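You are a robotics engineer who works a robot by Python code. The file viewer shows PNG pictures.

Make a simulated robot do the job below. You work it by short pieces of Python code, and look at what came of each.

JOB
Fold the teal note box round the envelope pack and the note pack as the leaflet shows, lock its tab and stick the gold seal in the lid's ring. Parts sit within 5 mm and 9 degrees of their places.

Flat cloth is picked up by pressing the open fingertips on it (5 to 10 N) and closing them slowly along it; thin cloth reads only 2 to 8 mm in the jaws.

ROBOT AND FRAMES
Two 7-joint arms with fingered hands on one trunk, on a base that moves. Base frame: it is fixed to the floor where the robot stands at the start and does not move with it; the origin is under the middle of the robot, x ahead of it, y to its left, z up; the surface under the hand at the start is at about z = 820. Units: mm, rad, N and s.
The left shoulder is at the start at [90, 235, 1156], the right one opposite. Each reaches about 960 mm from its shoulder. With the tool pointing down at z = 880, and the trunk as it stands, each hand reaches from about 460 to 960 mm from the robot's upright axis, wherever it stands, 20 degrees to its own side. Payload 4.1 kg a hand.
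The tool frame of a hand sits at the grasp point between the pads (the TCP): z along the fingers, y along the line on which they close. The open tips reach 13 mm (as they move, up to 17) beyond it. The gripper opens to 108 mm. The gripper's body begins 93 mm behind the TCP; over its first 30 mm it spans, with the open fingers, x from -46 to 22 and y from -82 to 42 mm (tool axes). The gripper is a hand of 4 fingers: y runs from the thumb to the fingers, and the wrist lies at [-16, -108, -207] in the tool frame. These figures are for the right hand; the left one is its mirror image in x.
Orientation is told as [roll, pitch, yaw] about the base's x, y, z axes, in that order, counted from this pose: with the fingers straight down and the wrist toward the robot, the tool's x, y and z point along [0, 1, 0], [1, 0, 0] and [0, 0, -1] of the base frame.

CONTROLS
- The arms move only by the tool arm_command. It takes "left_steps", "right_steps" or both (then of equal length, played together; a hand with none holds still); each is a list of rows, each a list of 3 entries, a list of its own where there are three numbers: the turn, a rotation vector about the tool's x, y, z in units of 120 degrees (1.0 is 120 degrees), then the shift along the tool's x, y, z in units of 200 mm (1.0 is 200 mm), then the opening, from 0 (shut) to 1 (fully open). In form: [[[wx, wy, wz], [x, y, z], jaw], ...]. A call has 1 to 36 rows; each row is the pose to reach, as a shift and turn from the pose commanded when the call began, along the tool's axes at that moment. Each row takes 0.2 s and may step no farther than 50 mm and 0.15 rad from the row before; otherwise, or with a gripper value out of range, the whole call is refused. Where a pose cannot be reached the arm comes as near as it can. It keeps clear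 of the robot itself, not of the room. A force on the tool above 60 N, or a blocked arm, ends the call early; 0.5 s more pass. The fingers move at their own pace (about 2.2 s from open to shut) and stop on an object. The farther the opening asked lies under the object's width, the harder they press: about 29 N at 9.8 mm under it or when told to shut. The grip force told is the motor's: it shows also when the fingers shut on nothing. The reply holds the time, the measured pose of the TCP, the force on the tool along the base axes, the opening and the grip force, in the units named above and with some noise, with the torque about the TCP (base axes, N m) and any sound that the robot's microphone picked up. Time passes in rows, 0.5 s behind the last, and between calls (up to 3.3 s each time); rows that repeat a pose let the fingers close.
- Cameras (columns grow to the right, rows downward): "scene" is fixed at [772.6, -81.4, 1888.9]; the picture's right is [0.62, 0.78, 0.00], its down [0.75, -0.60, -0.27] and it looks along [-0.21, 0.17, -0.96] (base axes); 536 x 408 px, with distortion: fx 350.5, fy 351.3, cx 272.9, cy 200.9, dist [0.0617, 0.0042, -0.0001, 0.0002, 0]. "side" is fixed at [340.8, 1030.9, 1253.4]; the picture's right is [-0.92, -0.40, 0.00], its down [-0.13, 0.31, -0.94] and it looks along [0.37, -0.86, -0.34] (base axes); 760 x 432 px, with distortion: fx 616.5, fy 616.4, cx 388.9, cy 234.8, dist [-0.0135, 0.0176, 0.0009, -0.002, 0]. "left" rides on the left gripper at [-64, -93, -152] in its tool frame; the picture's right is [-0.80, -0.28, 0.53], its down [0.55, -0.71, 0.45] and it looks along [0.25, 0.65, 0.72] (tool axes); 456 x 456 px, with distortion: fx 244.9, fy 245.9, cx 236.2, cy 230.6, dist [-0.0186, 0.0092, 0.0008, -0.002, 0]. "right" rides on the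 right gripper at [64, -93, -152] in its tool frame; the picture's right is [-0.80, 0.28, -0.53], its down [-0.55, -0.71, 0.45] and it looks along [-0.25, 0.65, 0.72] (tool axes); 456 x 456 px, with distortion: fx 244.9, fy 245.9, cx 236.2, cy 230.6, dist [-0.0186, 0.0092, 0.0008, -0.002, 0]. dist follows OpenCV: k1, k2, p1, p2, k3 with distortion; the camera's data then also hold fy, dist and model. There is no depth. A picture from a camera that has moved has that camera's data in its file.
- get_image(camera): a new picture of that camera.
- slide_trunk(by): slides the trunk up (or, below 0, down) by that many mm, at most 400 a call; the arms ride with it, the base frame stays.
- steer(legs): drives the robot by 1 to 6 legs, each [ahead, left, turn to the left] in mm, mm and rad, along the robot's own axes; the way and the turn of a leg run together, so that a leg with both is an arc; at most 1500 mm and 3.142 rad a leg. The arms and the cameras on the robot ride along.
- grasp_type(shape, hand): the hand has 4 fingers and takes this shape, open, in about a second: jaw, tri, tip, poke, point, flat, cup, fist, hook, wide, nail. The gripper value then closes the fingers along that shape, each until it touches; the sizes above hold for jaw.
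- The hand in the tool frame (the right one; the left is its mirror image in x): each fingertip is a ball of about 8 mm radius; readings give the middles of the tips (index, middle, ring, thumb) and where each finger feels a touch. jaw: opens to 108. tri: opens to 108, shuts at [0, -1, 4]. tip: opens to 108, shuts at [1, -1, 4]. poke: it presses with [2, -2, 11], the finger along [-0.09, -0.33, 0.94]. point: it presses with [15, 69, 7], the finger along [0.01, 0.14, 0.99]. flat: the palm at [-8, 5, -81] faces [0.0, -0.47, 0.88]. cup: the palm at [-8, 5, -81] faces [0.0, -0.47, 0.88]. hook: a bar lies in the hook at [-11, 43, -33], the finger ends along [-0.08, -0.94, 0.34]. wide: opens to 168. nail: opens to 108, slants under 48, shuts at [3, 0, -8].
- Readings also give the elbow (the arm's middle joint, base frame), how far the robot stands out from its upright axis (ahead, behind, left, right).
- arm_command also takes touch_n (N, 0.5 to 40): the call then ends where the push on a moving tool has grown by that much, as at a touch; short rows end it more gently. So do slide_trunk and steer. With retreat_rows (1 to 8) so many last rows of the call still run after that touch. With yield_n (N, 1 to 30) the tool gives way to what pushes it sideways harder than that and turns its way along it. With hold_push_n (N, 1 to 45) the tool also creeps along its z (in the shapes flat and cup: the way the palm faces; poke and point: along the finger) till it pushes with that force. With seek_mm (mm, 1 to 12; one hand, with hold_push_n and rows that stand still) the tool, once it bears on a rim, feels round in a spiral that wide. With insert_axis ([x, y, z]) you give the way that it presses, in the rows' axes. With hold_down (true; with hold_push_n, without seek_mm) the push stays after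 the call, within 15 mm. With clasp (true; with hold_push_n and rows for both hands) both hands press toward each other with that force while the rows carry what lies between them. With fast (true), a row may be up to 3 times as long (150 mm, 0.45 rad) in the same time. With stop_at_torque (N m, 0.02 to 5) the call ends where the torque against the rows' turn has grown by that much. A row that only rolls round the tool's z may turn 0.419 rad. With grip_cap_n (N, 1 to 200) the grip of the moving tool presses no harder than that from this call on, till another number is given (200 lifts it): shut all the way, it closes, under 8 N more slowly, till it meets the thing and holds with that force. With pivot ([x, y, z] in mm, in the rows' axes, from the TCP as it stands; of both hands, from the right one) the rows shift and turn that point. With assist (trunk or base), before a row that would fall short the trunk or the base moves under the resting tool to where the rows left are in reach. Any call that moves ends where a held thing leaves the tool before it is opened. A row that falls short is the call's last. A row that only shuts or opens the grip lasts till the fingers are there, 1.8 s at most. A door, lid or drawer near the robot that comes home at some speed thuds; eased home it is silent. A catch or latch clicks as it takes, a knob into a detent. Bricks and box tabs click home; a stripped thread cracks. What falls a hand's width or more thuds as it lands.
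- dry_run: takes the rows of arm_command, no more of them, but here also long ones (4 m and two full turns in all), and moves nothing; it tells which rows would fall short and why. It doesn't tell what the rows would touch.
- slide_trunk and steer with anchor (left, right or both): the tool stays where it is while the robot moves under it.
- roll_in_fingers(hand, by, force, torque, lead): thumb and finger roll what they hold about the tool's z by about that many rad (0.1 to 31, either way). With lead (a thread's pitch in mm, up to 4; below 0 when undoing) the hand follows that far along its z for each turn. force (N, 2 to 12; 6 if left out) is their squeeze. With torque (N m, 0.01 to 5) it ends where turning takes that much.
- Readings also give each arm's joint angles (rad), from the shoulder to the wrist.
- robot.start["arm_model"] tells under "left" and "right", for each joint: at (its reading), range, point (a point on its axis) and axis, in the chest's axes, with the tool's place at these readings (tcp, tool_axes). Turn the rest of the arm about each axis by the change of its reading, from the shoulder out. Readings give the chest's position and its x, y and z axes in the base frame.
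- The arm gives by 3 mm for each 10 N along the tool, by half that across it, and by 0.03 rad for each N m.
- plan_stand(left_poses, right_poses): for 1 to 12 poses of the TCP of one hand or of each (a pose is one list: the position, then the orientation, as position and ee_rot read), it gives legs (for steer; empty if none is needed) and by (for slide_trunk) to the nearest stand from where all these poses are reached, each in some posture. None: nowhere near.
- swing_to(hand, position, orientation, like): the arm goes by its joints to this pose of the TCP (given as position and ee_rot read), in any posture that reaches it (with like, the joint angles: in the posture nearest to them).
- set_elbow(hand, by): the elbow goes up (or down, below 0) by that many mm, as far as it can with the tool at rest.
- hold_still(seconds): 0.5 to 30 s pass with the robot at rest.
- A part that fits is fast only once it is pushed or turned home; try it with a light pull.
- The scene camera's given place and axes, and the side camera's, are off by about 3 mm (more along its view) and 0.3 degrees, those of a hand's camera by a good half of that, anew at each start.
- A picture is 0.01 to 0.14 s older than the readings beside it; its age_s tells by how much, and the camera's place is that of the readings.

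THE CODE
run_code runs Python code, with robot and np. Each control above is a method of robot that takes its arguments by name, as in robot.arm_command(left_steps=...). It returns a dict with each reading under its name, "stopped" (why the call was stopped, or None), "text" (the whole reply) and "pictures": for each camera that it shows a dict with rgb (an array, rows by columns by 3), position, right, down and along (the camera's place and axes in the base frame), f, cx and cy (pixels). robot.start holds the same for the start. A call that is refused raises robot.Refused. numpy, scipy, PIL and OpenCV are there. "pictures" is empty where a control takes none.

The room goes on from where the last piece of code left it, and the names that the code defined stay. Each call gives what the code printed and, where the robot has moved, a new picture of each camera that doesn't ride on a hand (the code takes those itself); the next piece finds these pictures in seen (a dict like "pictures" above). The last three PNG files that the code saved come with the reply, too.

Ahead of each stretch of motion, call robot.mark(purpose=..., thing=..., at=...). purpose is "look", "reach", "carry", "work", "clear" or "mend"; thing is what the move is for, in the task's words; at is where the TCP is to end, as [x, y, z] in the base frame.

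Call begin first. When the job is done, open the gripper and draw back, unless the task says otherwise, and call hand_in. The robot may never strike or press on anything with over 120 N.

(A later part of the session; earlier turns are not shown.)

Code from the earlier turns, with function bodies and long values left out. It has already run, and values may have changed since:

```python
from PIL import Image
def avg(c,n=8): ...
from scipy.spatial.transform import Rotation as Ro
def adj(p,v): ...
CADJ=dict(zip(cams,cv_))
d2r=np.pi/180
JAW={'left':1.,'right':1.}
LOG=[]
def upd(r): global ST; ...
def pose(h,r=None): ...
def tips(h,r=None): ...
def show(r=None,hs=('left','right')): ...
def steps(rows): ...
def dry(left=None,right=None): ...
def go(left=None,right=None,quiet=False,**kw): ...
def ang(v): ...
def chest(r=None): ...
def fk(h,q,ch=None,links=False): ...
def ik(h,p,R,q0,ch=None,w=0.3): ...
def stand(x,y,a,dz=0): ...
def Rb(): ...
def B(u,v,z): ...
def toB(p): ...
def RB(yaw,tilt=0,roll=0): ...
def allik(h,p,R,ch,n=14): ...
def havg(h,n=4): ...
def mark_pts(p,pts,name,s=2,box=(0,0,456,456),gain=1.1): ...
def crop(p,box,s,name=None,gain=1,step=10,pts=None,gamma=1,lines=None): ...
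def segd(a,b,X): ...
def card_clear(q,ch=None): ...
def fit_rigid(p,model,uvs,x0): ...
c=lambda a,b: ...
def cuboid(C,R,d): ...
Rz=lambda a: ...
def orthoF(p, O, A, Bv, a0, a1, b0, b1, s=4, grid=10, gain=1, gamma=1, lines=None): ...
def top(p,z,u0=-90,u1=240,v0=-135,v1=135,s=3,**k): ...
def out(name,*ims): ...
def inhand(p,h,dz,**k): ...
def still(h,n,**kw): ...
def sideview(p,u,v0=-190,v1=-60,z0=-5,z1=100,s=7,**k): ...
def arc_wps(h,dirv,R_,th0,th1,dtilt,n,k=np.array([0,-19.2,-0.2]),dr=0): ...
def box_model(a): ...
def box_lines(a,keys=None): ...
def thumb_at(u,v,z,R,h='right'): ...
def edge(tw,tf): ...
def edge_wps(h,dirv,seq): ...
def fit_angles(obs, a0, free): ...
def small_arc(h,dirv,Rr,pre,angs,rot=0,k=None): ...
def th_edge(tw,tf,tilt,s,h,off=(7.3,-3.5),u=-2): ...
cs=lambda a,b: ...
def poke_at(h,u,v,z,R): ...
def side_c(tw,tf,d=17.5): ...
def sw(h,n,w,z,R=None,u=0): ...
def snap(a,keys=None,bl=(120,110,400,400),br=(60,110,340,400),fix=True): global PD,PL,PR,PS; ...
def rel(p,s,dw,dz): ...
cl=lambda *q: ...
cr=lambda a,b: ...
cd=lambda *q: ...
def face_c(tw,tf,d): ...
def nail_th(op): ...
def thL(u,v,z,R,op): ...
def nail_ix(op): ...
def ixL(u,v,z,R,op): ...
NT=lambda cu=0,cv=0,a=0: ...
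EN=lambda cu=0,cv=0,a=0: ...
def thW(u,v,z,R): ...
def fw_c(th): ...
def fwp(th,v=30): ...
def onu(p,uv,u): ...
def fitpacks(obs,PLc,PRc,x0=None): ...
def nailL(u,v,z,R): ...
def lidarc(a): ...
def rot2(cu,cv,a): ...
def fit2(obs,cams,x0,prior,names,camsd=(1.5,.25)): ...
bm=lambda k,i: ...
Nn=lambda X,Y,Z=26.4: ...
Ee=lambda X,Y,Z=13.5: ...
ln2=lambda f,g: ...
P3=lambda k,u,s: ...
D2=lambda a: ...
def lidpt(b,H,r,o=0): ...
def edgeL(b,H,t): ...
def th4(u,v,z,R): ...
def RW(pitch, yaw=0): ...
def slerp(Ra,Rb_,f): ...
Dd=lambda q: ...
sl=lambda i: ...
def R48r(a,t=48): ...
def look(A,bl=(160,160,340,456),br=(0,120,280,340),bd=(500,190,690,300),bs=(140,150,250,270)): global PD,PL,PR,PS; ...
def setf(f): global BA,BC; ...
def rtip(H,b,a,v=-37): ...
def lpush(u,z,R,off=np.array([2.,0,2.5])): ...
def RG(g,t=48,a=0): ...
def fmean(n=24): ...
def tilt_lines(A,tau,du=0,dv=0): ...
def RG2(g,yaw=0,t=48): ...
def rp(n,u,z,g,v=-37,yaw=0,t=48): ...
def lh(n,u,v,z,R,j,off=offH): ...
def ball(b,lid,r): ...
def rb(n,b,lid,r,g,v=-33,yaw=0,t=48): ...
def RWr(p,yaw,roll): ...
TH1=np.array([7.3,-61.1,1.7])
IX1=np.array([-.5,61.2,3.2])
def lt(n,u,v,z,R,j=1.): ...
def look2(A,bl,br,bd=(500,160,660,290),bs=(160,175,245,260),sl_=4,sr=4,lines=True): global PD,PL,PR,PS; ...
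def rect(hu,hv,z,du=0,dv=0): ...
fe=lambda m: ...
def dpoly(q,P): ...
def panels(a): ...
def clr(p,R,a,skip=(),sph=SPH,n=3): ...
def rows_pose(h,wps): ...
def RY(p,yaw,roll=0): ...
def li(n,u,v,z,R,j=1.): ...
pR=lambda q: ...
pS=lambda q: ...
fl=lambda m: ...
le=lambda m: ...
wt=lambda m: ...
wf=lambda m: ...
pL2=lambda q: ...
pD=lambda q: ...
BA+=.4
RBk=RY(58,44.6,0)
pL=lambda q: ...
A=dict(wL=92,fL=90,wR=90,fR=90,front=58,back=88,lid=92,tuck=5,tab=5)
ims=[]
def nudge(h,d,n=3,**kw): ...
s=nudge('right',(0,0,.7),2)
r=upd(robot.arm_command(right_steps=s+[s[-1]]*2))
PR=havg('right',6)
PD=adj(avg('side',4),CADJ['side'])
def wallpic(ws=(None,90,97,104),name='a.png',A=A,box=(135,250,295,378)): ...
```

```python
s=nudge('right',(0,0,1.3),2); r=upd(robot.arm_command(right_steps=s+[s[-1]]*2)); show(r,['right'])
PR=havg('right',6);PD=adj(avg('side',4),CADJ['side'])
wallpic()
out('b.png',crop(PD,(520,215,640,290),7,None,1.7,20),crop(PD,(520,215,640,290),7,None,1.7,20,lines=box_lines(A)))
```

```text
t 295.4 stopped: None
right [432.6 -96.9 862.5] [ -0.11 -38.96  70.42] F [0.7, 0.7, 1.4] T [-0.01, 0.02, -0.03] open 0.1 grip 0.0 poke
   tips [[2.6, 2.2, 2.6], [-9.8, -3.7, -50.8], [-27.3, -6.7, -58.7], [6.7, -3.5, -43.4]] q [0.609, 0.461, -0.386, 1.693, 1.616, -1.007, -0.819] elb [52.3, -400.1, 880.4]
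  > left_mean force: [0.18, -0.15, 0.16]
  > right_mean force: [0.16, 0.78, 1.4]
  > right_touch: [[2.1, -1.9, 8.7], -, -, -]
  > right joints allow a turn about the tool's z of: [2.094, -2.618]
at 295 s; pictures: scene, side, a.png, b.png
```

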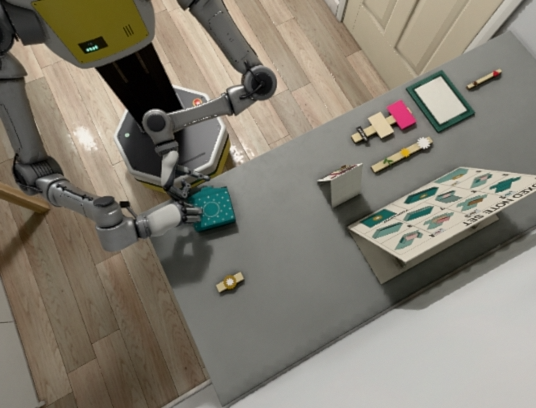

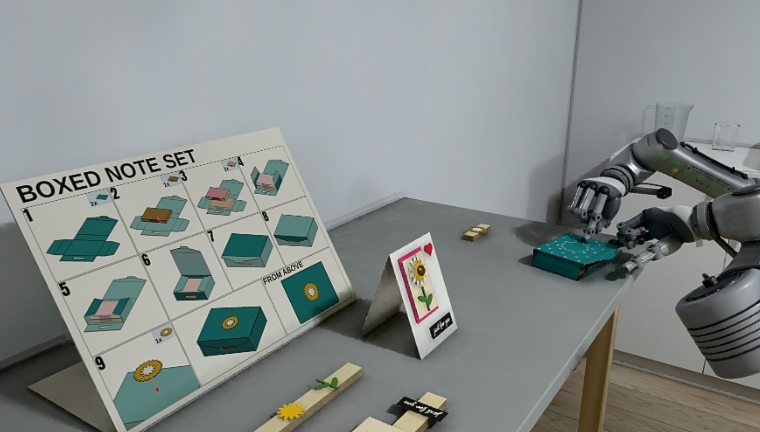

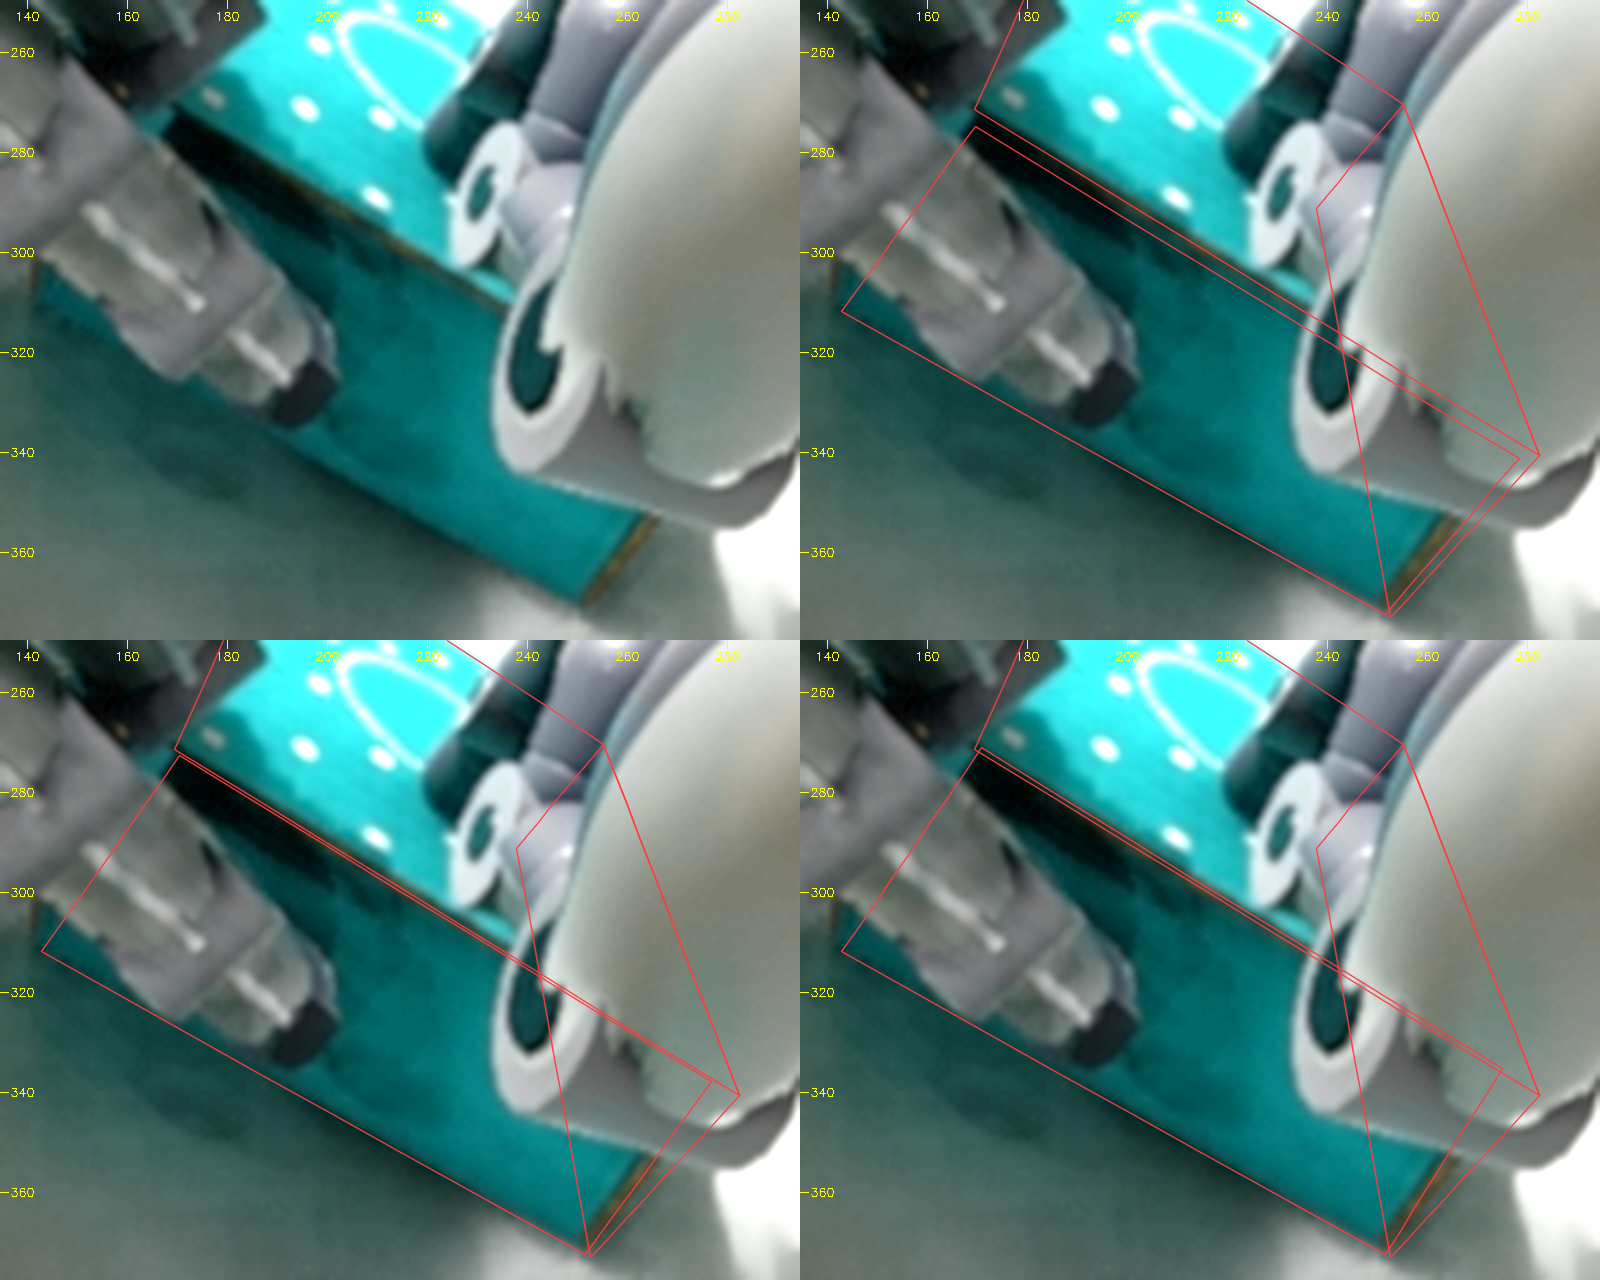

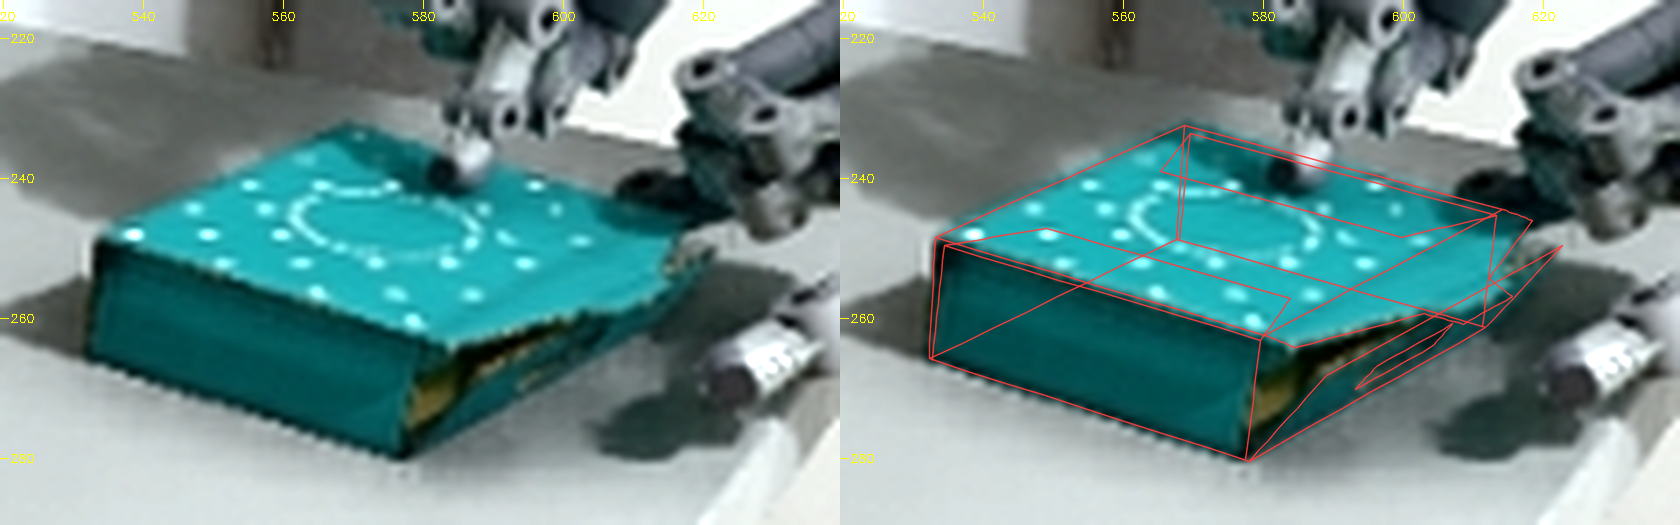

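```python
A=dict(wL=92,fL=88,wR=97,fR=83,front=58,back=89,lid=91,tuck=3,tab=2)
RT=RY(68,-8)
wps=[li(3,-34,-90,21,RY(58,42)),li(4,-74,-88,30,RY(60,28)),li(5,-92,-45,44,RY(65,6)),li(5,-79,2,46,RT)]
for p,R in rows_pose('left',wps): print(toB(p+R@IX1).round(0),clr(p,R,A))
print(dry(wps,None))
# clearance to right hand tip
print([round(float(np.linalg.norm(p+R@IX1-pose('right')[0]))) for p,R in rows_pose('left',wps)])
for u,z in [(-76.5,33),(-76,24),(-66,22),(-55,22)]:
    w=li(1,u,2,z,RT); print(u,z,clr(w[1],RT,dict(A,front=80,tab=120),skip=('tab','front'),n=4), toB(w[1]+RT@np.array([-64,-93,-152.])).round())
```

```text
[-23. -80.  19.] [(10.0, 'mPIP', 'tuck'), (11.4, 'ixtip', 'wR'), (12.1, 'ixtip', 'table')]
[-28. -85.  20.] [(13.2, 'ixtip', 'table'), (15.9, 'mPIP', 'tuck'), (16.6, 'mmid', 'front')]
[-34. -90.  21.] [(14.6, 'ixtip', 'table'), (21.9, 'mPIP', 'front'), (21.9, 'mmid', 'front')]
[-42. -92.  23.] [(16.3, 'ixtip', 'table'), (23.8, 'ixtip', 'lid'), (24.1, 'ixtip', 'tuck')]
[-54. -93.  25.] [(18.5, 'ixtip', 'table'), (22.9, 'ixtip', 'front'), (23.4, 'ixtip', 'tuck')]
[-65. -91.  27.] [(20.9, 'ixtip', 'front'), (21.0, 'ixtip', 'table'), (23.1, 'ixtip', 'tuck')]
[-74. -88.  30.] [(19.8, 'ixtip', 'front'), (23.6, 'ixtip', 'table'), (23.9, 'ixtip', 'tuck')]
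[-80. -82.  33.] [(18.2, 'ixtip', 'front'), (23.4, 'ixtip', 'tuck'), (26.6, 'ixtip', 'table')]
[-84. -74.  36.] [(17.3, 'ixtip', 'front'), (23.3, 'ixtip', 'tuck'), (30.1, 'ixtip', 'table')]
[-88. -65.  40.] [(18.9, 'ixtip', 'front'), (24.5, 'ixtip', 'tuck'), (33.3, 'ixtip', 'lid')]
[-90. -55.  43.] [(22.4, 'ixtip', 'front'), (25.0, 'ixtip', 'tuck'), (36.3, 'ixtip', 'lid')]
[-92. -45.  44.] [(24.4, 'ixtip', 'front'), (24.5, 'ixtip', 'tuck'), (30.1, 'ixtip', 'tab')]
[-91. -35.  45.] [(21.5, 'ixtip', 'tuck'), (21.8, 'ixtip', 'tab'), (24.1, 'ixtip', 'front')]
[-88. -22.  45.] [(12.9, 'ixtip', 'tab'), (17.3, 'ixtip', 'tuck'), (21.8, 'ixtip', 'front')]
[-84. -10.  46.] [(8.5, 'ixtip', 'tab'), (14.1, 'ixtip', 'tuck'), (18.8, 'ixtip', 'front')]
[-81.  -2.  46.] [(7.0, 'ixtip', 'tab'), (11.5, 'ixtip', 'tuck'), (16.3, 'ixtip', 'front')]
[-79.   2.  46.] [(6.5, 'ixtip', 'tab'), (10.4, 'ixtip', 'tuck'), (15.4, 'ixtip', 'front')]
{'left_steps': (17, array([14.4 ,  0.09]))}
every row is in reach
left fingertips at the last pose, as now bent (base frame): [[378.0, -33.0, 868.0], [370.0, 45.0, 898.0], [370.0, 50.0, 917.0], [440.0, 71.0, 875.0]]
None
[54, 60, 66, 72, 79, 85, 89, 91, 91, 90, 90, 90, 89, 87, 86, 85, 85]
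-76.5 33 [(2.4, 'ixtip', 'tuck'), (18.1, 'ixDIP', 'tuck'), (21.4, 'ixtip', 'lid'), (26.6, 'ixtip', 'table')] [-221.  178.   32.]
-76 24 [(5.2, 'ixtip', 'tuck'), (17.0, 'ixDIP', 'tuck'), (17.6, 'ixtip', 'table'), (22.5, 'ixtip', 'lid')] [-221.  178.   23.]
-66 22 [(2.7, 'ixtip', 'tuck'), (7.6, 'ixDIP', 'tuck'), (14.3, 'ixtip', 'lid'), (15.6, 'ixtip', 'table')] [-211.  178.   21.]
-55 22 [(-2.1, 'ixDIP', 'tuck'), (3.2, 'ixtip', 'tuck'), (6.1, 'ixtip', 'lid'), (6.9, 'ixmid', 'tuck')] [-200.  178.   21.]
at 295 s; pictures: scene, side
```

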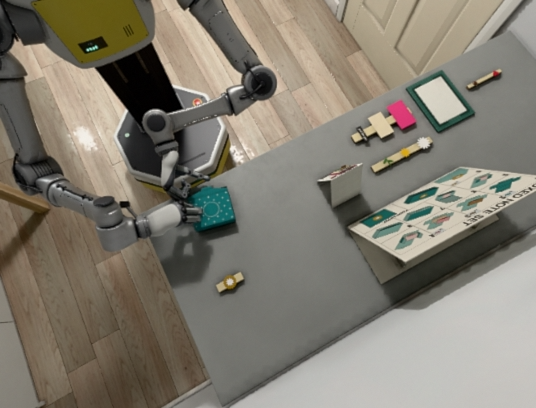

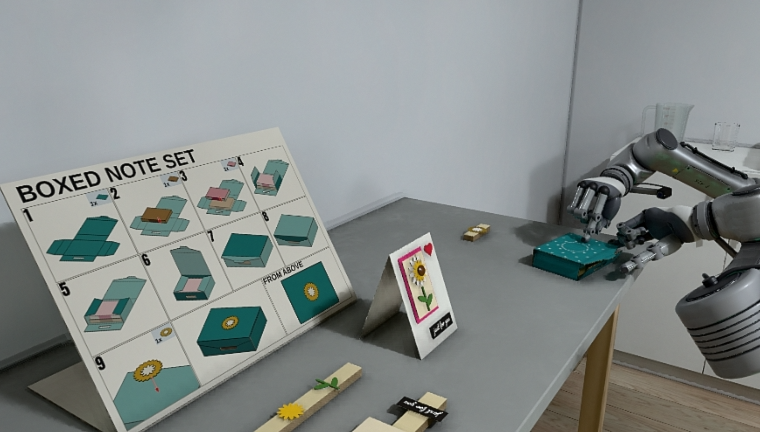

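```python
robot.mark(purpose='reach',thing='lock tab of the tuck flap',at=list(map(float,wps[-1][1])))
r=go(left=wps)
print(toB(tips('left')[0]),toB(tips('right')[0]))
look2(A,(150,170,330,400),(110,190,310,380),sl_=4,sr=4)
```

```text
t 299.3 stopped: None
left [406.2  21.  869.2] [  68.07    0.   -120.21] F [0.0, -0.4, -0.5] T [-0.01, -0.05, -0.01] open 103.1 grip 0.0 nail
   tips [[0.1, 59.1, 3.4], [9.7, -3.8, -50.6], [27.1, -7.1, -59.2], [6.9, -61.1, 1.7]] q [0.681, 1.087, -1.192, 1.979, -0.501, -0.019, 0.225] elb [159.1, 511.0, 1012.9]
  > right_touch: [[2.1, -0.7, 8.8], -, -, -]
  > left joints allow a turn about the tool's z of: [1.047, -1.745]
[-76.31   4.95  46.72] [ -2.72 -29.46  40.38]
at 299 s; pictures: scene, side, a.png, b.png
```

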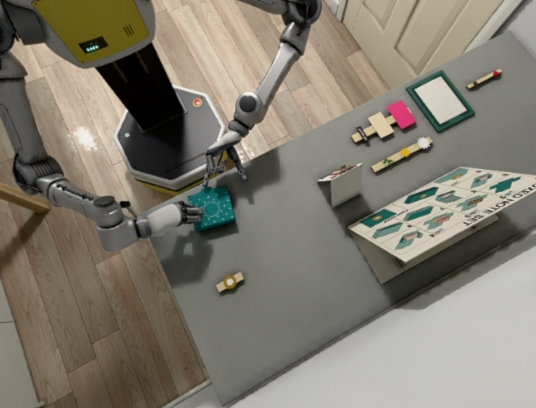

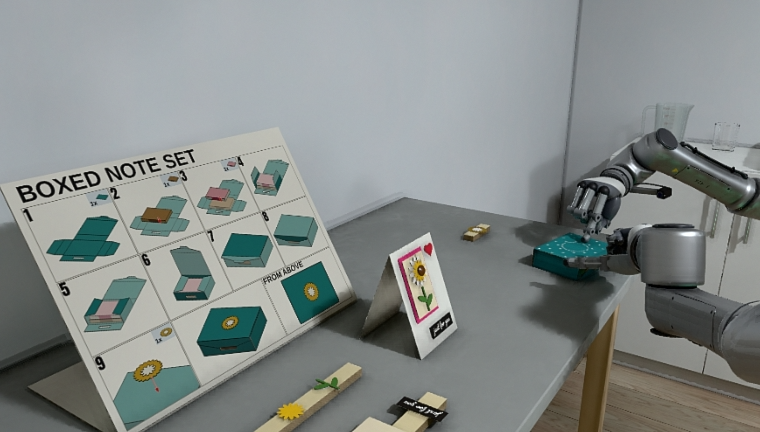

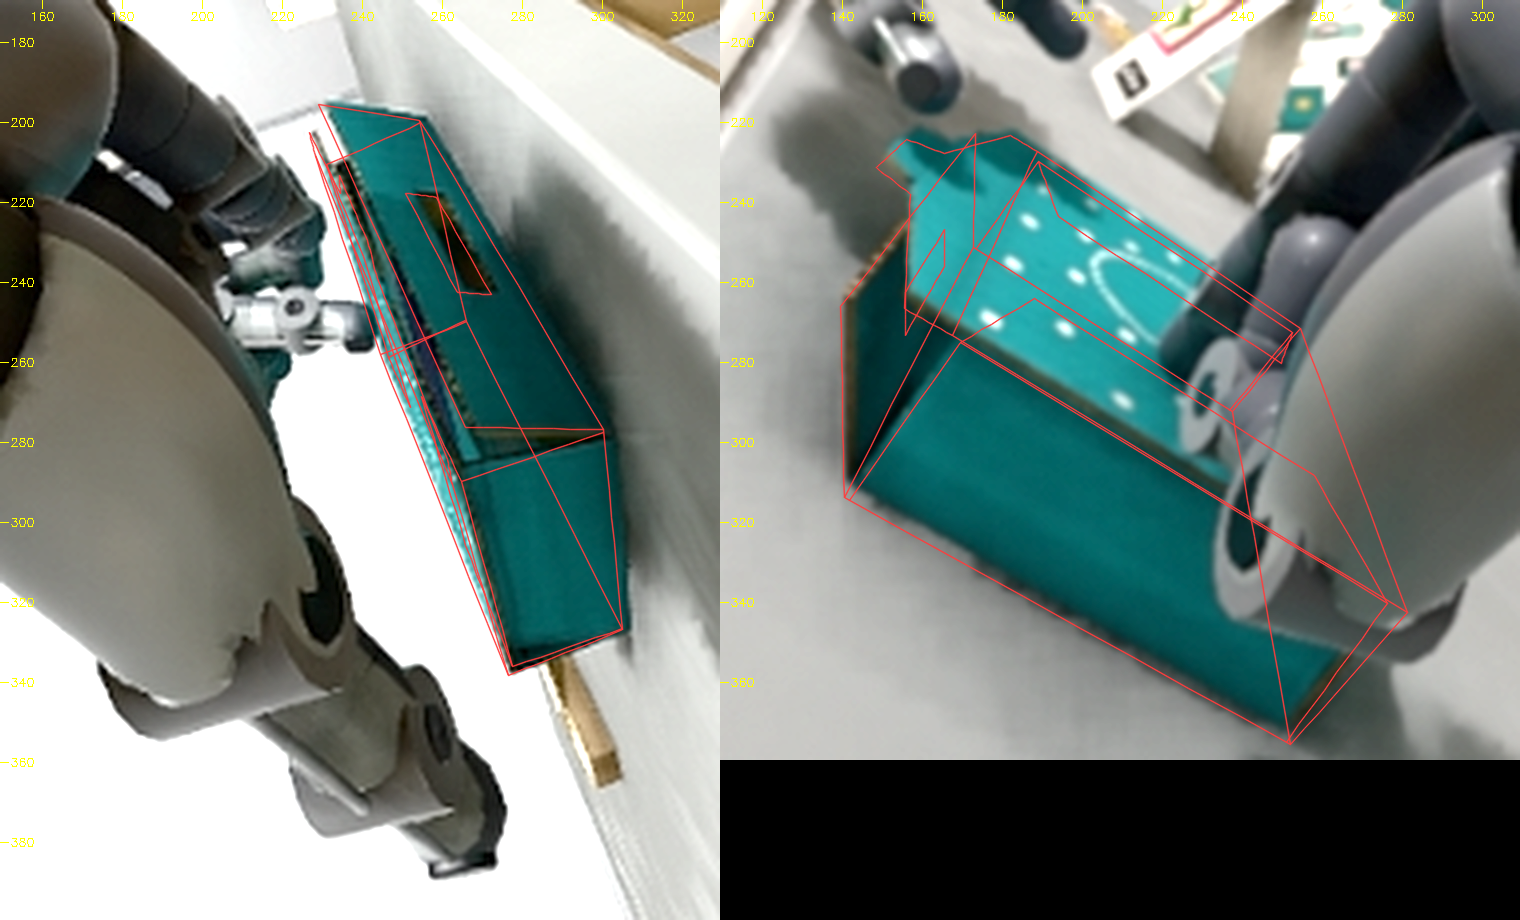

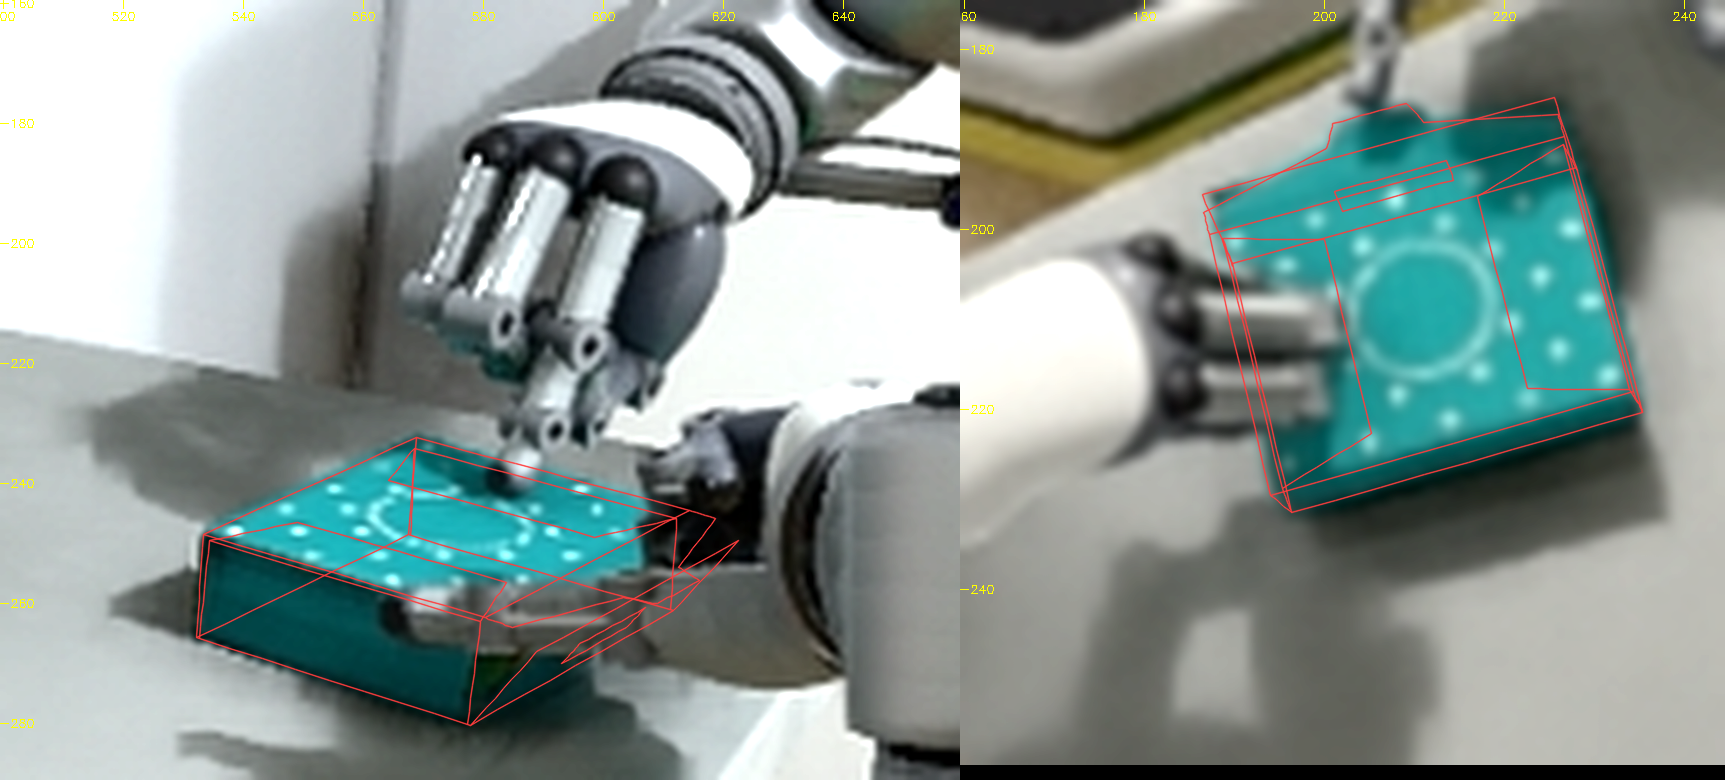

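```python
PR=havg('right',8);PL=havg('left',8)
p,R=pose('left'); 
def fpts(p,R): 
    c=p+R@IX1; return [c]+[c+R@np.array(o) for o in ([4.7,4,8.5],[-4.7,4,8.5])]
out('a.png',crop(PR,(130,185,200,320),8,None,2.0,10,gamma=.8),crop(PR,(130,185,200,320),8,None,2.0,10,gamma=.8,lines=box_lines(A),pts=fpts(p,R)),crop(PR,(235,335,285,385),8,None,2.4,10,gamma=.8))
out('b.png',crop(PL,(205,185,315,300),7,None,1.9,10,gamma=.8),crop(PL,(205,185,315,300),7,None,1.9,10,gamma=.8,lines=box_lines(A),pts=fpts(p,R)))
print(toB(PR['position']),toB(PL['position']))
```

```text
[ -59.55 -207.06  103.38] [-220.46  177.61   44.93]
at 299 s; pictures: a.png, b.png
```

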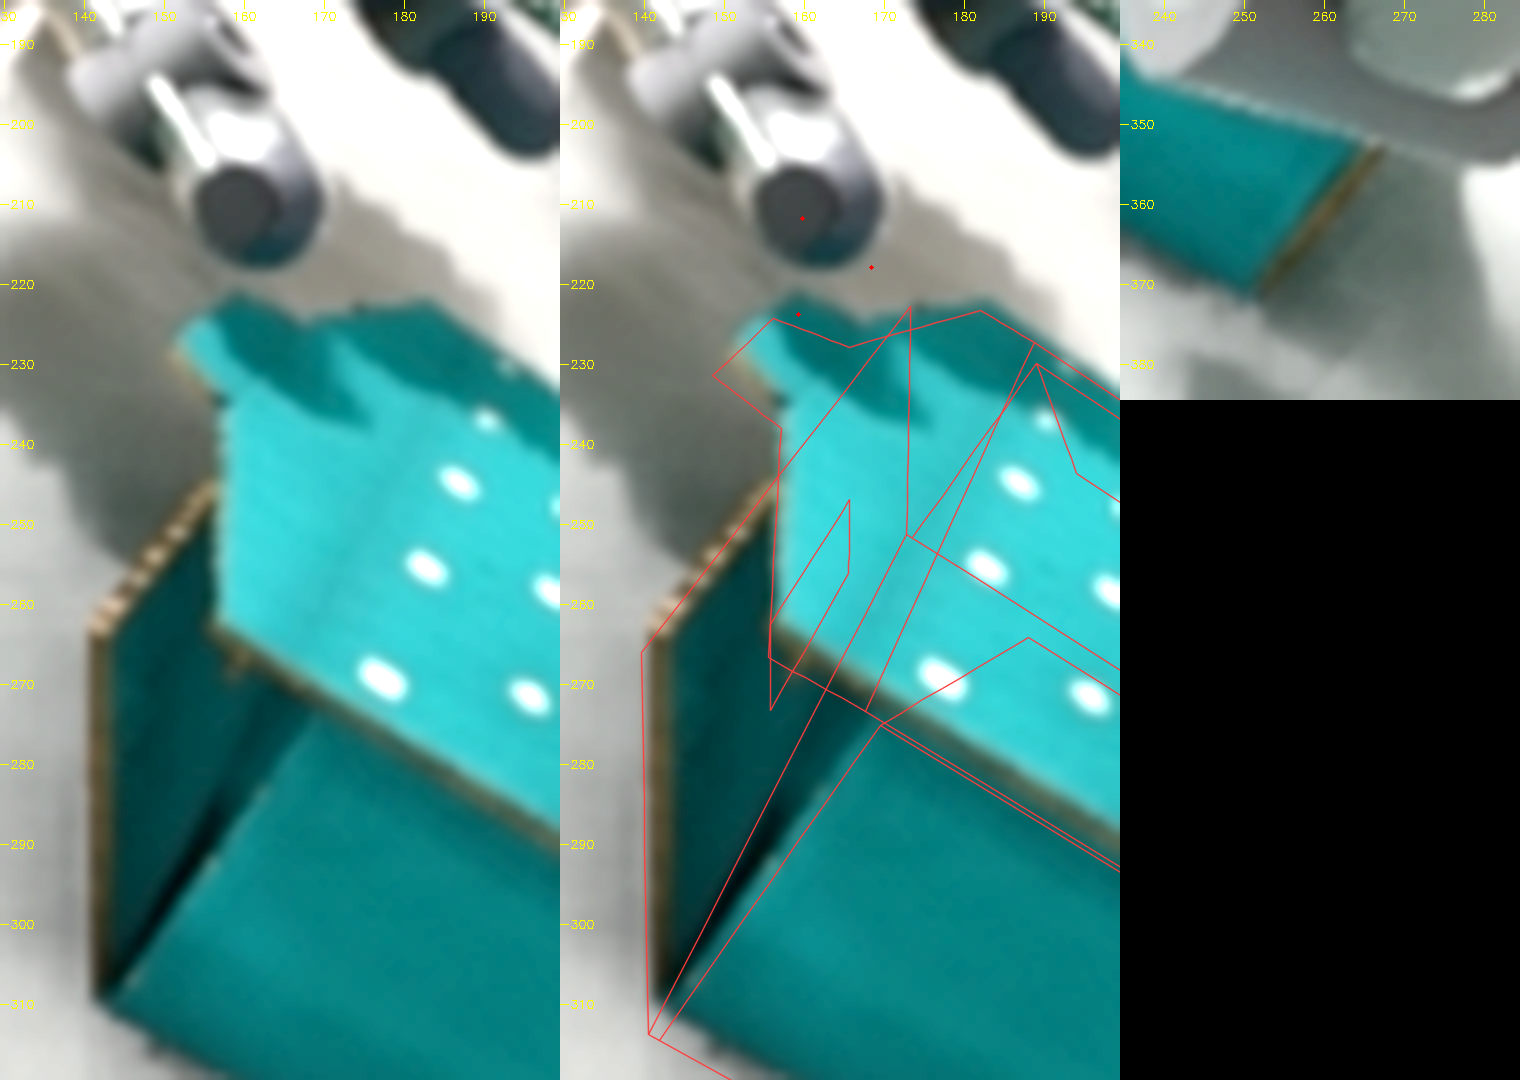

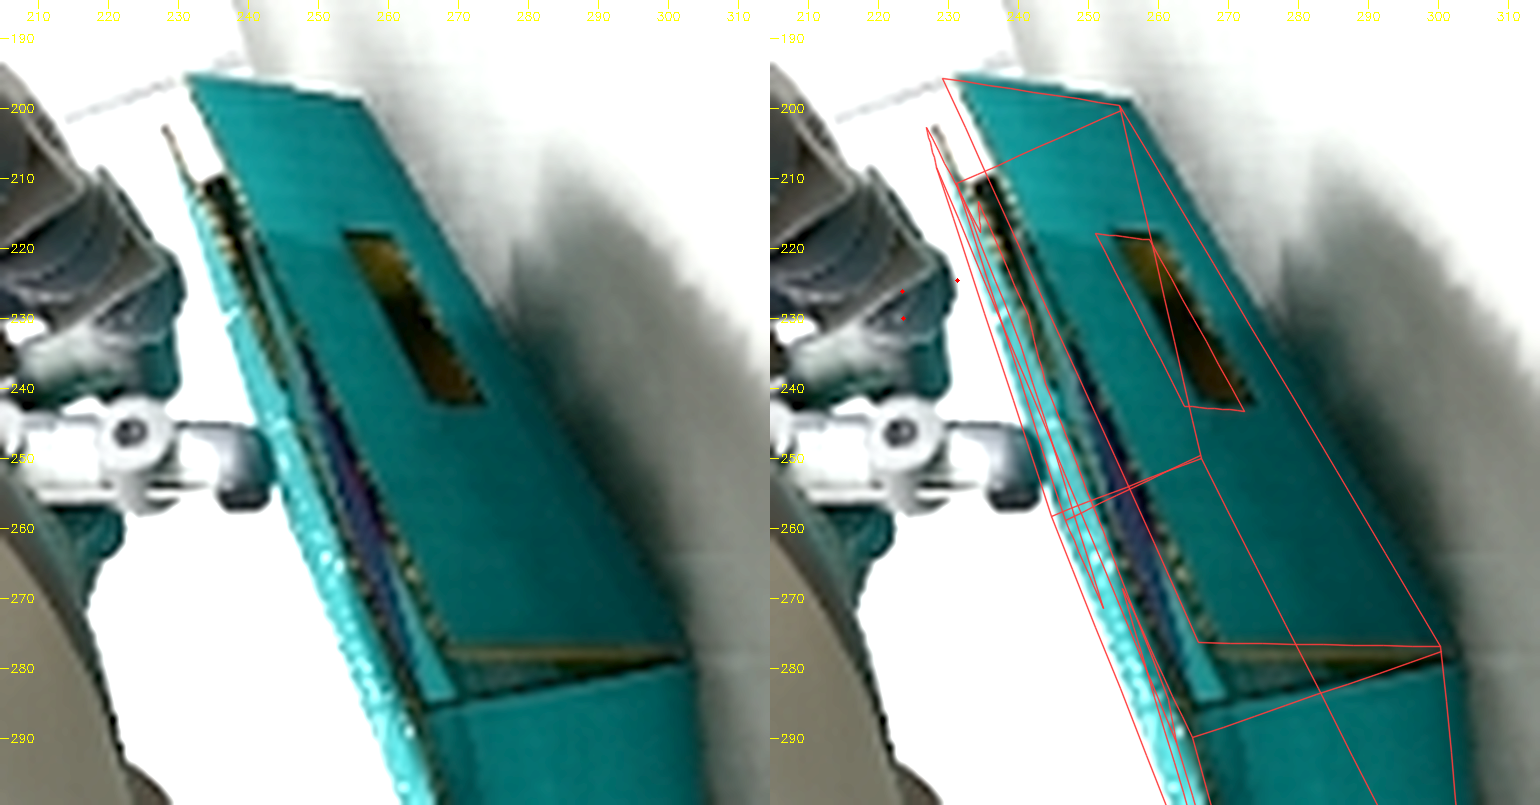

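```python
def bmx(m):
    """outline with the true tab size"""
    o=box_model(m); g=lambda k:m.get(k,0)*d2r; D_=lambda t:np.array([np.cos(t),0,np.sin(t)]); e=np.array([0,1,0.])
    t3=g('back')+g('lid')+g('tuck'); t4=t3+g('tab'); h2=(o['lid'][1]+o['lid'][2])/2
    h3=h2+8.5*D_(t3); h4=h2+18.75*D_(t3); h5=h4+9*D_(t4)
    o['tk']=dict(cL=h3+62*e,cR=h3-62*e,rL=h4+18.25*e,rR=h4-18.25*e,tL=h5+13.5*e,tR=h5-13.5*e,h2=h2,h4=h4,h5=h5)
    return o
tk=lambda k:(lambda m:bmx(m)['tk'][k])
ln_=lambda k,i,j:(lambda m:np.array([box_model(m)[k][i],box_model(m)[k][j]]))
def fixed(q): 
    def f(m):
        a=-m['ba']*d2r; d=np.array(q)-[m['bu'],m['bv'],0]; return np.array([d[0]*np.cos(a)-d[1]*np.sin(a),d[0]*np.sin(a)+d[1]*np.cos(a),d[2]])
    return f
ixq=toB(pose('left')[0]+pose('left')[1]@IX1); print(ixq)
U=lambda *a:np.array(a,float)
obs=[('R',U(142,309),bm('front',3)),('R',U(142,263),bm('front',2)),('R',U(156.3,263),tk('cR')),('R',U(158.5,234.5),tk('rR')),('R',U(151.5,228.5),tk('tR')),('R',U(158.7,221.5),tk('tL')),('R',U(168.5,225),tk('rL')),('R',U(182.7,222.5),tk('cL')),
('R',U(252,371),bm('back',3)),('R',U(266,353.3),ln_('back',2,3)),('R',U(145.5,306.5),ln_('wR',2,3)),('R',U(162,283.5),ln_('wR',2,3)),('R',U(168.5,274.5),ln_('wR',2,3)),('R',U(175,274),ln_('lid',2,3)),('R',U(199,289.5),ln_('lid',2,3)),('R',U(262,352.3),ln_('wR',0,1)),
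('R',U(161.7,210),fixed(ixq)),
('L',U(231,195.4),bm('front',2)),('L',U(256,199.3),bm('front',3)),('L',U(268,277.5),bm('front',1)),('L',U(302,278.5),bm('front',0)),('L',U(253.5,217.8),sl(2)),('L',U(260.5,218),sl(3)),('L',U(274,242.3),sl(0)),('L',U(265,242.3),sl(1)),('L',U(228,202.8),tk('cR')),('L',U(266,286),wf),('L',U(300,279),wf)]
names=['bu','bv','ba','wL','wR','front','back','lid','tuck','tab']
m=fit2(obs,{'R':PR,'L':PL},np.array([0,0,0,92,97,58,89,91,3,2.]),np.array([3,3,2,8,8,5,3,3,6,6.]),names)
print({k:np.round(rot2(m['bu'],m['bv'],m['ba'])(*v),1) for k,v in bmx(m)['tk'].items()})
```

```text
[-77.01   2.93  46.24]
cams [-1.1 -2.6 -0.2 -0.1  0.   0.  -0.   0.2  0.6 -0.2  0.   0. ]
{'bu': (-0.1, 0.8), 'bv': (0.9, 1.5), 'ba': (-0.4, 0.3), 'wL': (100.4, 1.3), 'wR': (102.0, 3.9), 'front': (58.1, 0.7), 'back': (89.4, 0.7), 'lid': (91.1, 0.7), 'tuck': (-2.2, 2.2), 'tab': (4.5, 4.5)}
[[0.4, 0.1], [-0.2, -0.7], [0.5, -0.2], [0.6, 0.9], [-0.9, -0.5], [-0.3, -0.3], [-0.4, 0.3], [0.6, -0.4], [-0.6, -0.1], [0.7, 0.0], [0.4, 0.0], [-0.1, 0.0], [-0.3, 0.0], [-0.5, 0.0], [0.3, 0.0], [-0.2, 0.0], [-0.5, 0.6], [-0.5, 0.1], [-0.1, 0.0], [-0.3, -0.1], [0.2, -0.7], [-0.8, -0.3], [-0.0, 0.4], [0.3, 0.9], [0.7, 0.2], [0.1, -0.5], [-0.1, 0.0], [-0.0, 0.0]]
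{'cL': array([-55.2,  63.3,  33.4]), 'cR': array([-56.2, -60.7,  33.4]), 'rL': array([-65.8,  19.7,  33.7]), 'rR': array([-66.1, -16.8,  33.7]), 'tL': array([-74.8,  15. ,  33.3]), 'tR': array([-75. , -12. ,  33.3]), 'h2': array([-47.2,   1.3,  33.1]), 'h4': array([-65.9,   1.4,  33.7]), 'h5': array([-74.9,   1.5,  33.3])}
at 299 s; pictures: none, as the robot has not moved
```

```python
PD=adj(avg('side',10),CADJ['side']); PL=havg('left',10)
def wl(w,keys=('wL','fL','back','front','lid')): 
    o=box_model(dict(A,wL=w,fL=178-w)); return [np.array([B(*q) for q in o[k][[0,1,2,3,0]]]) for k in keys]
PL2=adj(PL,np.r_[0,.2,.6,-.2*d2r,0,0])
out('a.png',crop(PL,(245,262,315,345),8,None,2.6,10,gamma=.75),crop(PL2,(245,262,315,345),8,None,2.6,10,gamma=.75,lines=wl(92)),crop(PL2,(245,262,315,345),8,None,2.6,10,gamma=.75,lines=wl(100)))
out('b.png',crop(PD,(524,240,554,275),16,None,2.6,10,gamma=.75),crop(PD,(524,240,554,275),16,None,2.6,10,gamma=.75,lines=wl(92)),crop(PD,(524,240,554,275),16,None,2.6,10,gamma=.75,lines=wl(100)))
D={}
for l in LOG:
    if l.get('left_shape') in('nail','tip') and 'left_fingertips' in l: D.setdefault((l['left_shape'],round(l['left_opening']/4)*4),[]).append(np.array(l['left_fingertips'])[[0,3]].ravel())
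for k in sorted(D): print(k,len(D[k]),np.mean(D[k],0).round(1))
```

```text
('nail', 4) 3 [ -2.7  11.4  -7.2  -1.8 -11.4  -8.8]
('nail', 8) 7 [ -2.7  11.   -7.3  -1.5 -12.1  -9.2]
('nail', 12) 3 [ -2.3  13.5  -7.5  -0.9 -14.5  -9.9]
('nail', 16) 5 [ -2.2  15.4  -7.1  -0.9 -15.9  -9.1]
('nail', 32) 10 [ -1.2  23.9  -7.2   0.3 -24.4  -9.1]
('nail', 36) 1 [ -1.4  23.7  -7.    0.4 -28.6  -9.1]
('nail', 40) 1 [ -0.2  29.   -7.3   0.6 -29.9  -9.2]
('nail', 44) 14 [ -0.3  28.9  -7.7   1.1 -29.7  -9.1]
('nail', 48) 1 [  0.3  31.6  -6.9   1.2 -29.7  -9.1]
('nail', 72) 10 [  0.5  43.7   4.1   5.  -44.3   2.7]
('nail', 76) 4 [  0.   43.3   4.3   4.8 -45.1   2.8]
('nail', 100) 8 [ -0.9  60.9   3.    6.8 -60.6   1.8]
('nail', 104) 11 [ -0.2  59.5   3.4   7.3 -60.9   1.9]
('nail', 108) 1 [ -0.7  60.5   3.8   7.1 -61.7   1.9]
at 299 s; pictures: a.png, b.png
```

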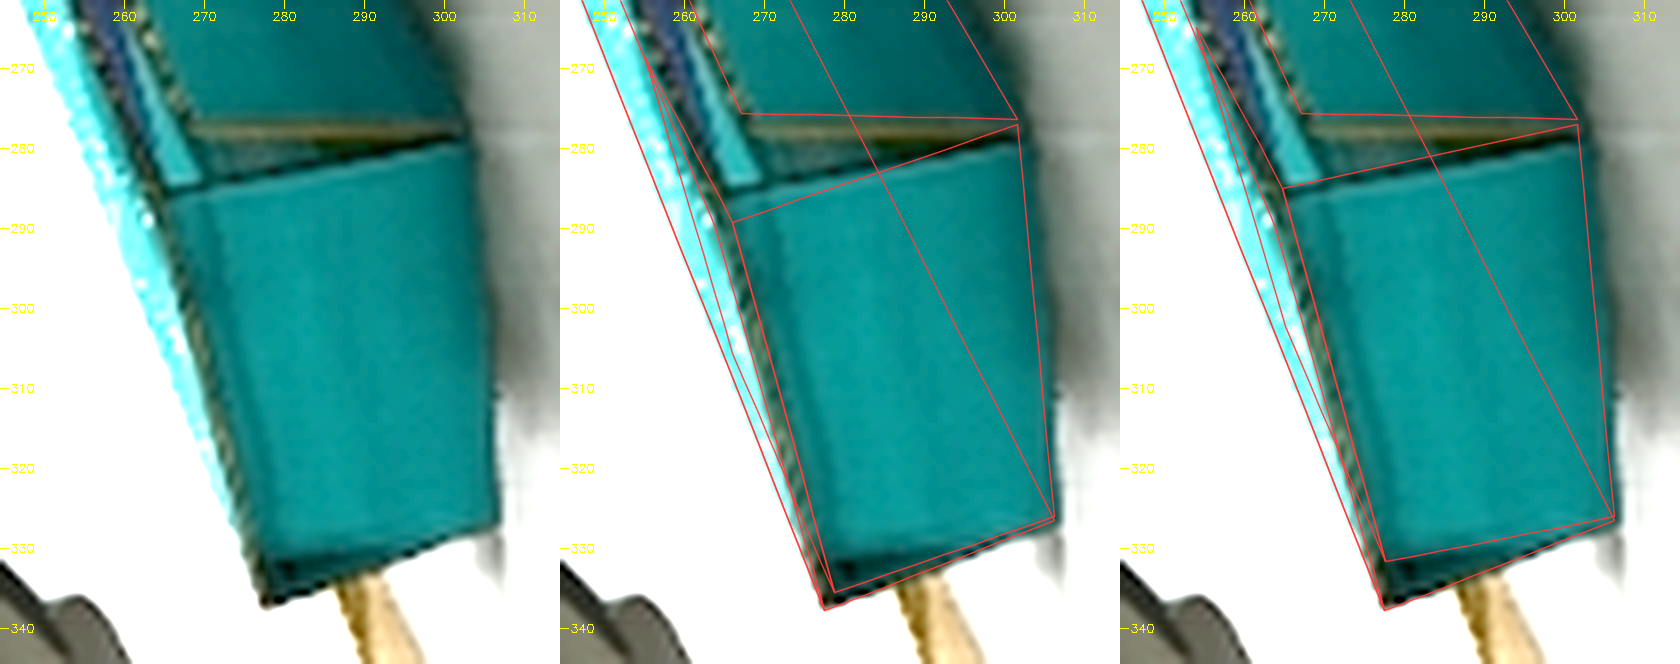

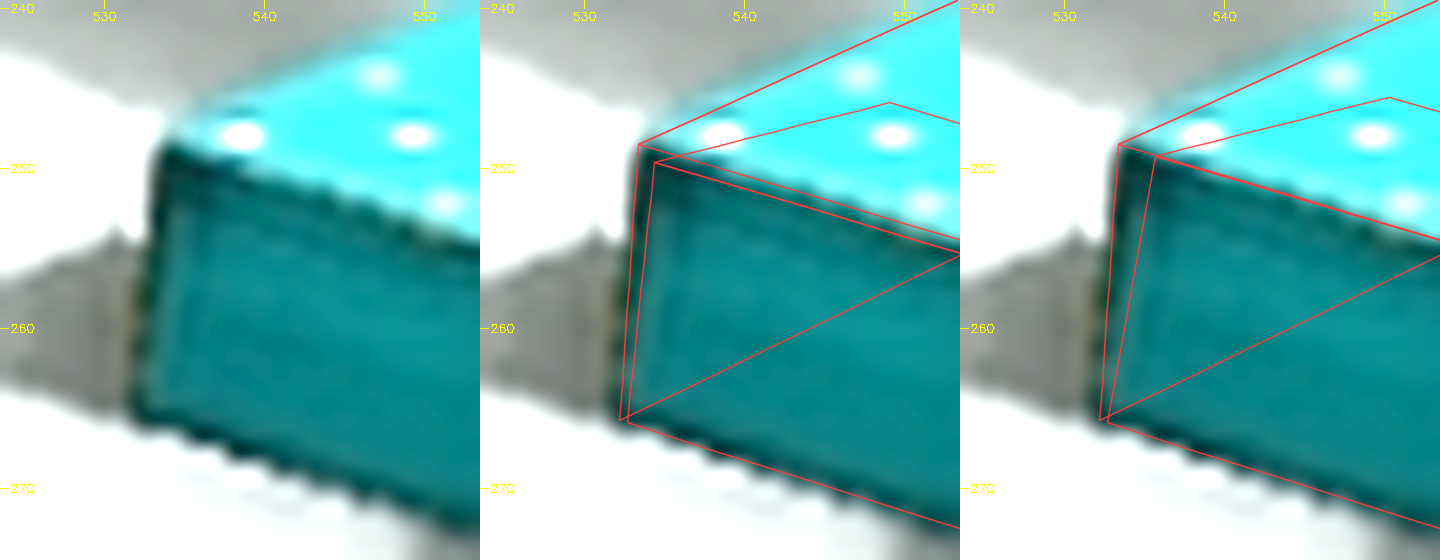

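```python
BC=B(m['bu'],m['bv'],0); BA=BA+m['ba']; print(BC,BA)
RS=RY(70,0)@Ro.from_euler('z',-3.4*d2r).as_matrix(); offM=np.array([3.,0,3.])
lm=lambda n,u,z,j,v=0,R=RS:(n,B(u,v,z)-R@offM,R,j)
A=dict(wL=101,fL=78,wR=102,fR=77,front=58,back=89.4,lid=91,tuck=-2,tab=3)
wps=[lm(4,-70,46,.97,22),lm(3,-64.5,42,.95),lm(2,-64.5,35.6,.95),lm(2,-68.4,32.2,.90),lm(2,-71.6,29,.82),lm(2,-73,25,.75),lm(3,-63,21.7,.72)]
for p,R in rows_pose('left',wps): print(toB(p+R@IX1).round(0),toB(p+R@TH1).round(0),clr(p,R,A,skip=('front',)))
dry(wps+[lm(3,-46,21,.72)],None)
w=lm(1,-46,21,1); print(clr(w[1],RS,dict(A,front=28),skip=('wL','wR','fL','fR'),n=8)); print(toB(w[1]+RS@[-64,-93,-152.]),toB(w[1]+RS@[16,-108,-207.]))
```

```text
[448.39 -63.98 821.3 ] -22.42650793299499
[-76.  -6.  47.] [-62. 116.  53.] [(4.9, 'ixtip', 'tab'), (7.9, 'ixtip', 'tuck'), (16.6, 'ixDIP', 'tab')]
[-74. -17.  47.] [-67. 105.  51.] [(5.4, 'ixtip', 'tab'), (7.0, 'ixtip', 'tuck'), (15.6, 'ixDIP', 'tab')]
[-72. -29.  47.] [-70.  93.  49.] [(6.5, 'ixtip', 'tuck'), (10.3, 'ixtip', 'tab'), (17.0, 'ixDIP', 'tab')]
[-70. -39.  46.] [-71.  83.  47.] [(6.4, 'ixtip', 'tuck'), (17.4, 'ixtip', 'tab'), (17.9, 'ixtip', 'lid')]
[-68. -49.  45.] [-69.  74.  46.] [(5.8, 'ixtip', 'tuck'), (12.6, 'thtip', 'tuck'), (15.5, 'ixtip', 'lid')]
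[-65. -57.  44.] [-67.  65.  45.] [(4.9, 'ixtip', 'tuck'), (6.9, 'thtip', 'tuck'), (12.9, 'ixtip', 'lid')]
[-64. -61.  42.] [-65.  61.  43.] [(3.7, 'ixtip', 'tuck'), (4.2, 'thtip', 'tuck'), (11.1, 'ixtip', 'lid')]
[-64. -61.  39.] [-65.  61.  40.] [(1.6, 'ixtip', 'tuck'), (2.2, 'thtip', 'tuck'), (9.9, 'ixtip', 'lid')]
[-64. -61.  36.] [-65.  61.  37.] [(0.2, 'ixtip', 'tuck'), (0.7, 'thtip', 'tuck'), (9.2, 'ixtip', 'lid')]
[-66. -61.  34.] [-67.  61.  35.] [(1.4, 'ixtip', 'tuck'), (1.7, 'thtip', 'tuck'), (10.5, 'ixtip', 'lid')]
[-68. -61.  32.] [-69.  61.  33.] [(3.7, 'ixtip', 'tuck'), (3.9, 'thtip', 'tuck'), (12.9, 'ixtip', 'lid')]
[-70. -61.  31.] [-71.  61.  32.] [(5.7, 'ixtip', 'tuck'), (5.7, 'thtip', 'tuck'), (14.8, 'ixtip', 'lid')]
[-71. -61.  29.] [-73.  61.  30.] [(7.3, 'thtip', 'tuck'), (7.4, 'ixtip', 'tuck'), (16.2, 'thd', 'tuck')]
[-72. -61.  27.] [-74.  61.  28.] [(8.7, 'thtip', 'tuck'), (8.9, 'ixtip', 'tuck'), (17.2, 'thd', 'tuck')]
[-73. -61.  25.] [-74.  61.  26.] [(9.8, 'thtip', 'tuck'), (10.1, 'ixtip', 'tuck'), (17.8, 'thd', 'tuck')]
[-70. -61.  24.] [-71.  61.  25.] [(8.2, 'thtip', 'tuck'), (8.8, 'ixtip', 'tuck'), (15.6, 'thd', 'tuck')]
[-65. -61.  22.] [-67.  61.  23.] [(5.3, 'thtip', 'tuck'), (6.2, 'ixtip', 'tuck'), (11.5, 'thd', 'tuck')]
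[-63. -61.  22.] [-64.  61.  23.] [(4.0, 'thtip', 'tuck'), (5.3, 'ixtip', 'tuck'), (9.3, 'thd', 'tuck')]
{'left_steps': (21, array([12.42,  0.06]))}
every row is in reach
left fingertips at the last pose, as now bent (base frame): [[383.0, -103.0, 842.0], [363.0, -25.0, 867.0], [362.0, -19.0, 886.0], [427.0, 10.0, 843.0]]
[(-2.1, 'mDIP', 'tab'), (-1.5, 'thd', 'tuck'), (0.1, 'ixDIP', 'tuck'), (1.1, 'mmid', 'tab'), (1.8, 'thIP', 'tuck'), (1.9, 'thtip', 'lid'), (1.9, 'thtip', 'tuck'), (3.4, 'mDIP', 'tuck')]
[-216.41   88.86    5.98] [-241.09  108.58   99.  ]
at 299 s; pictures: scene, side
```

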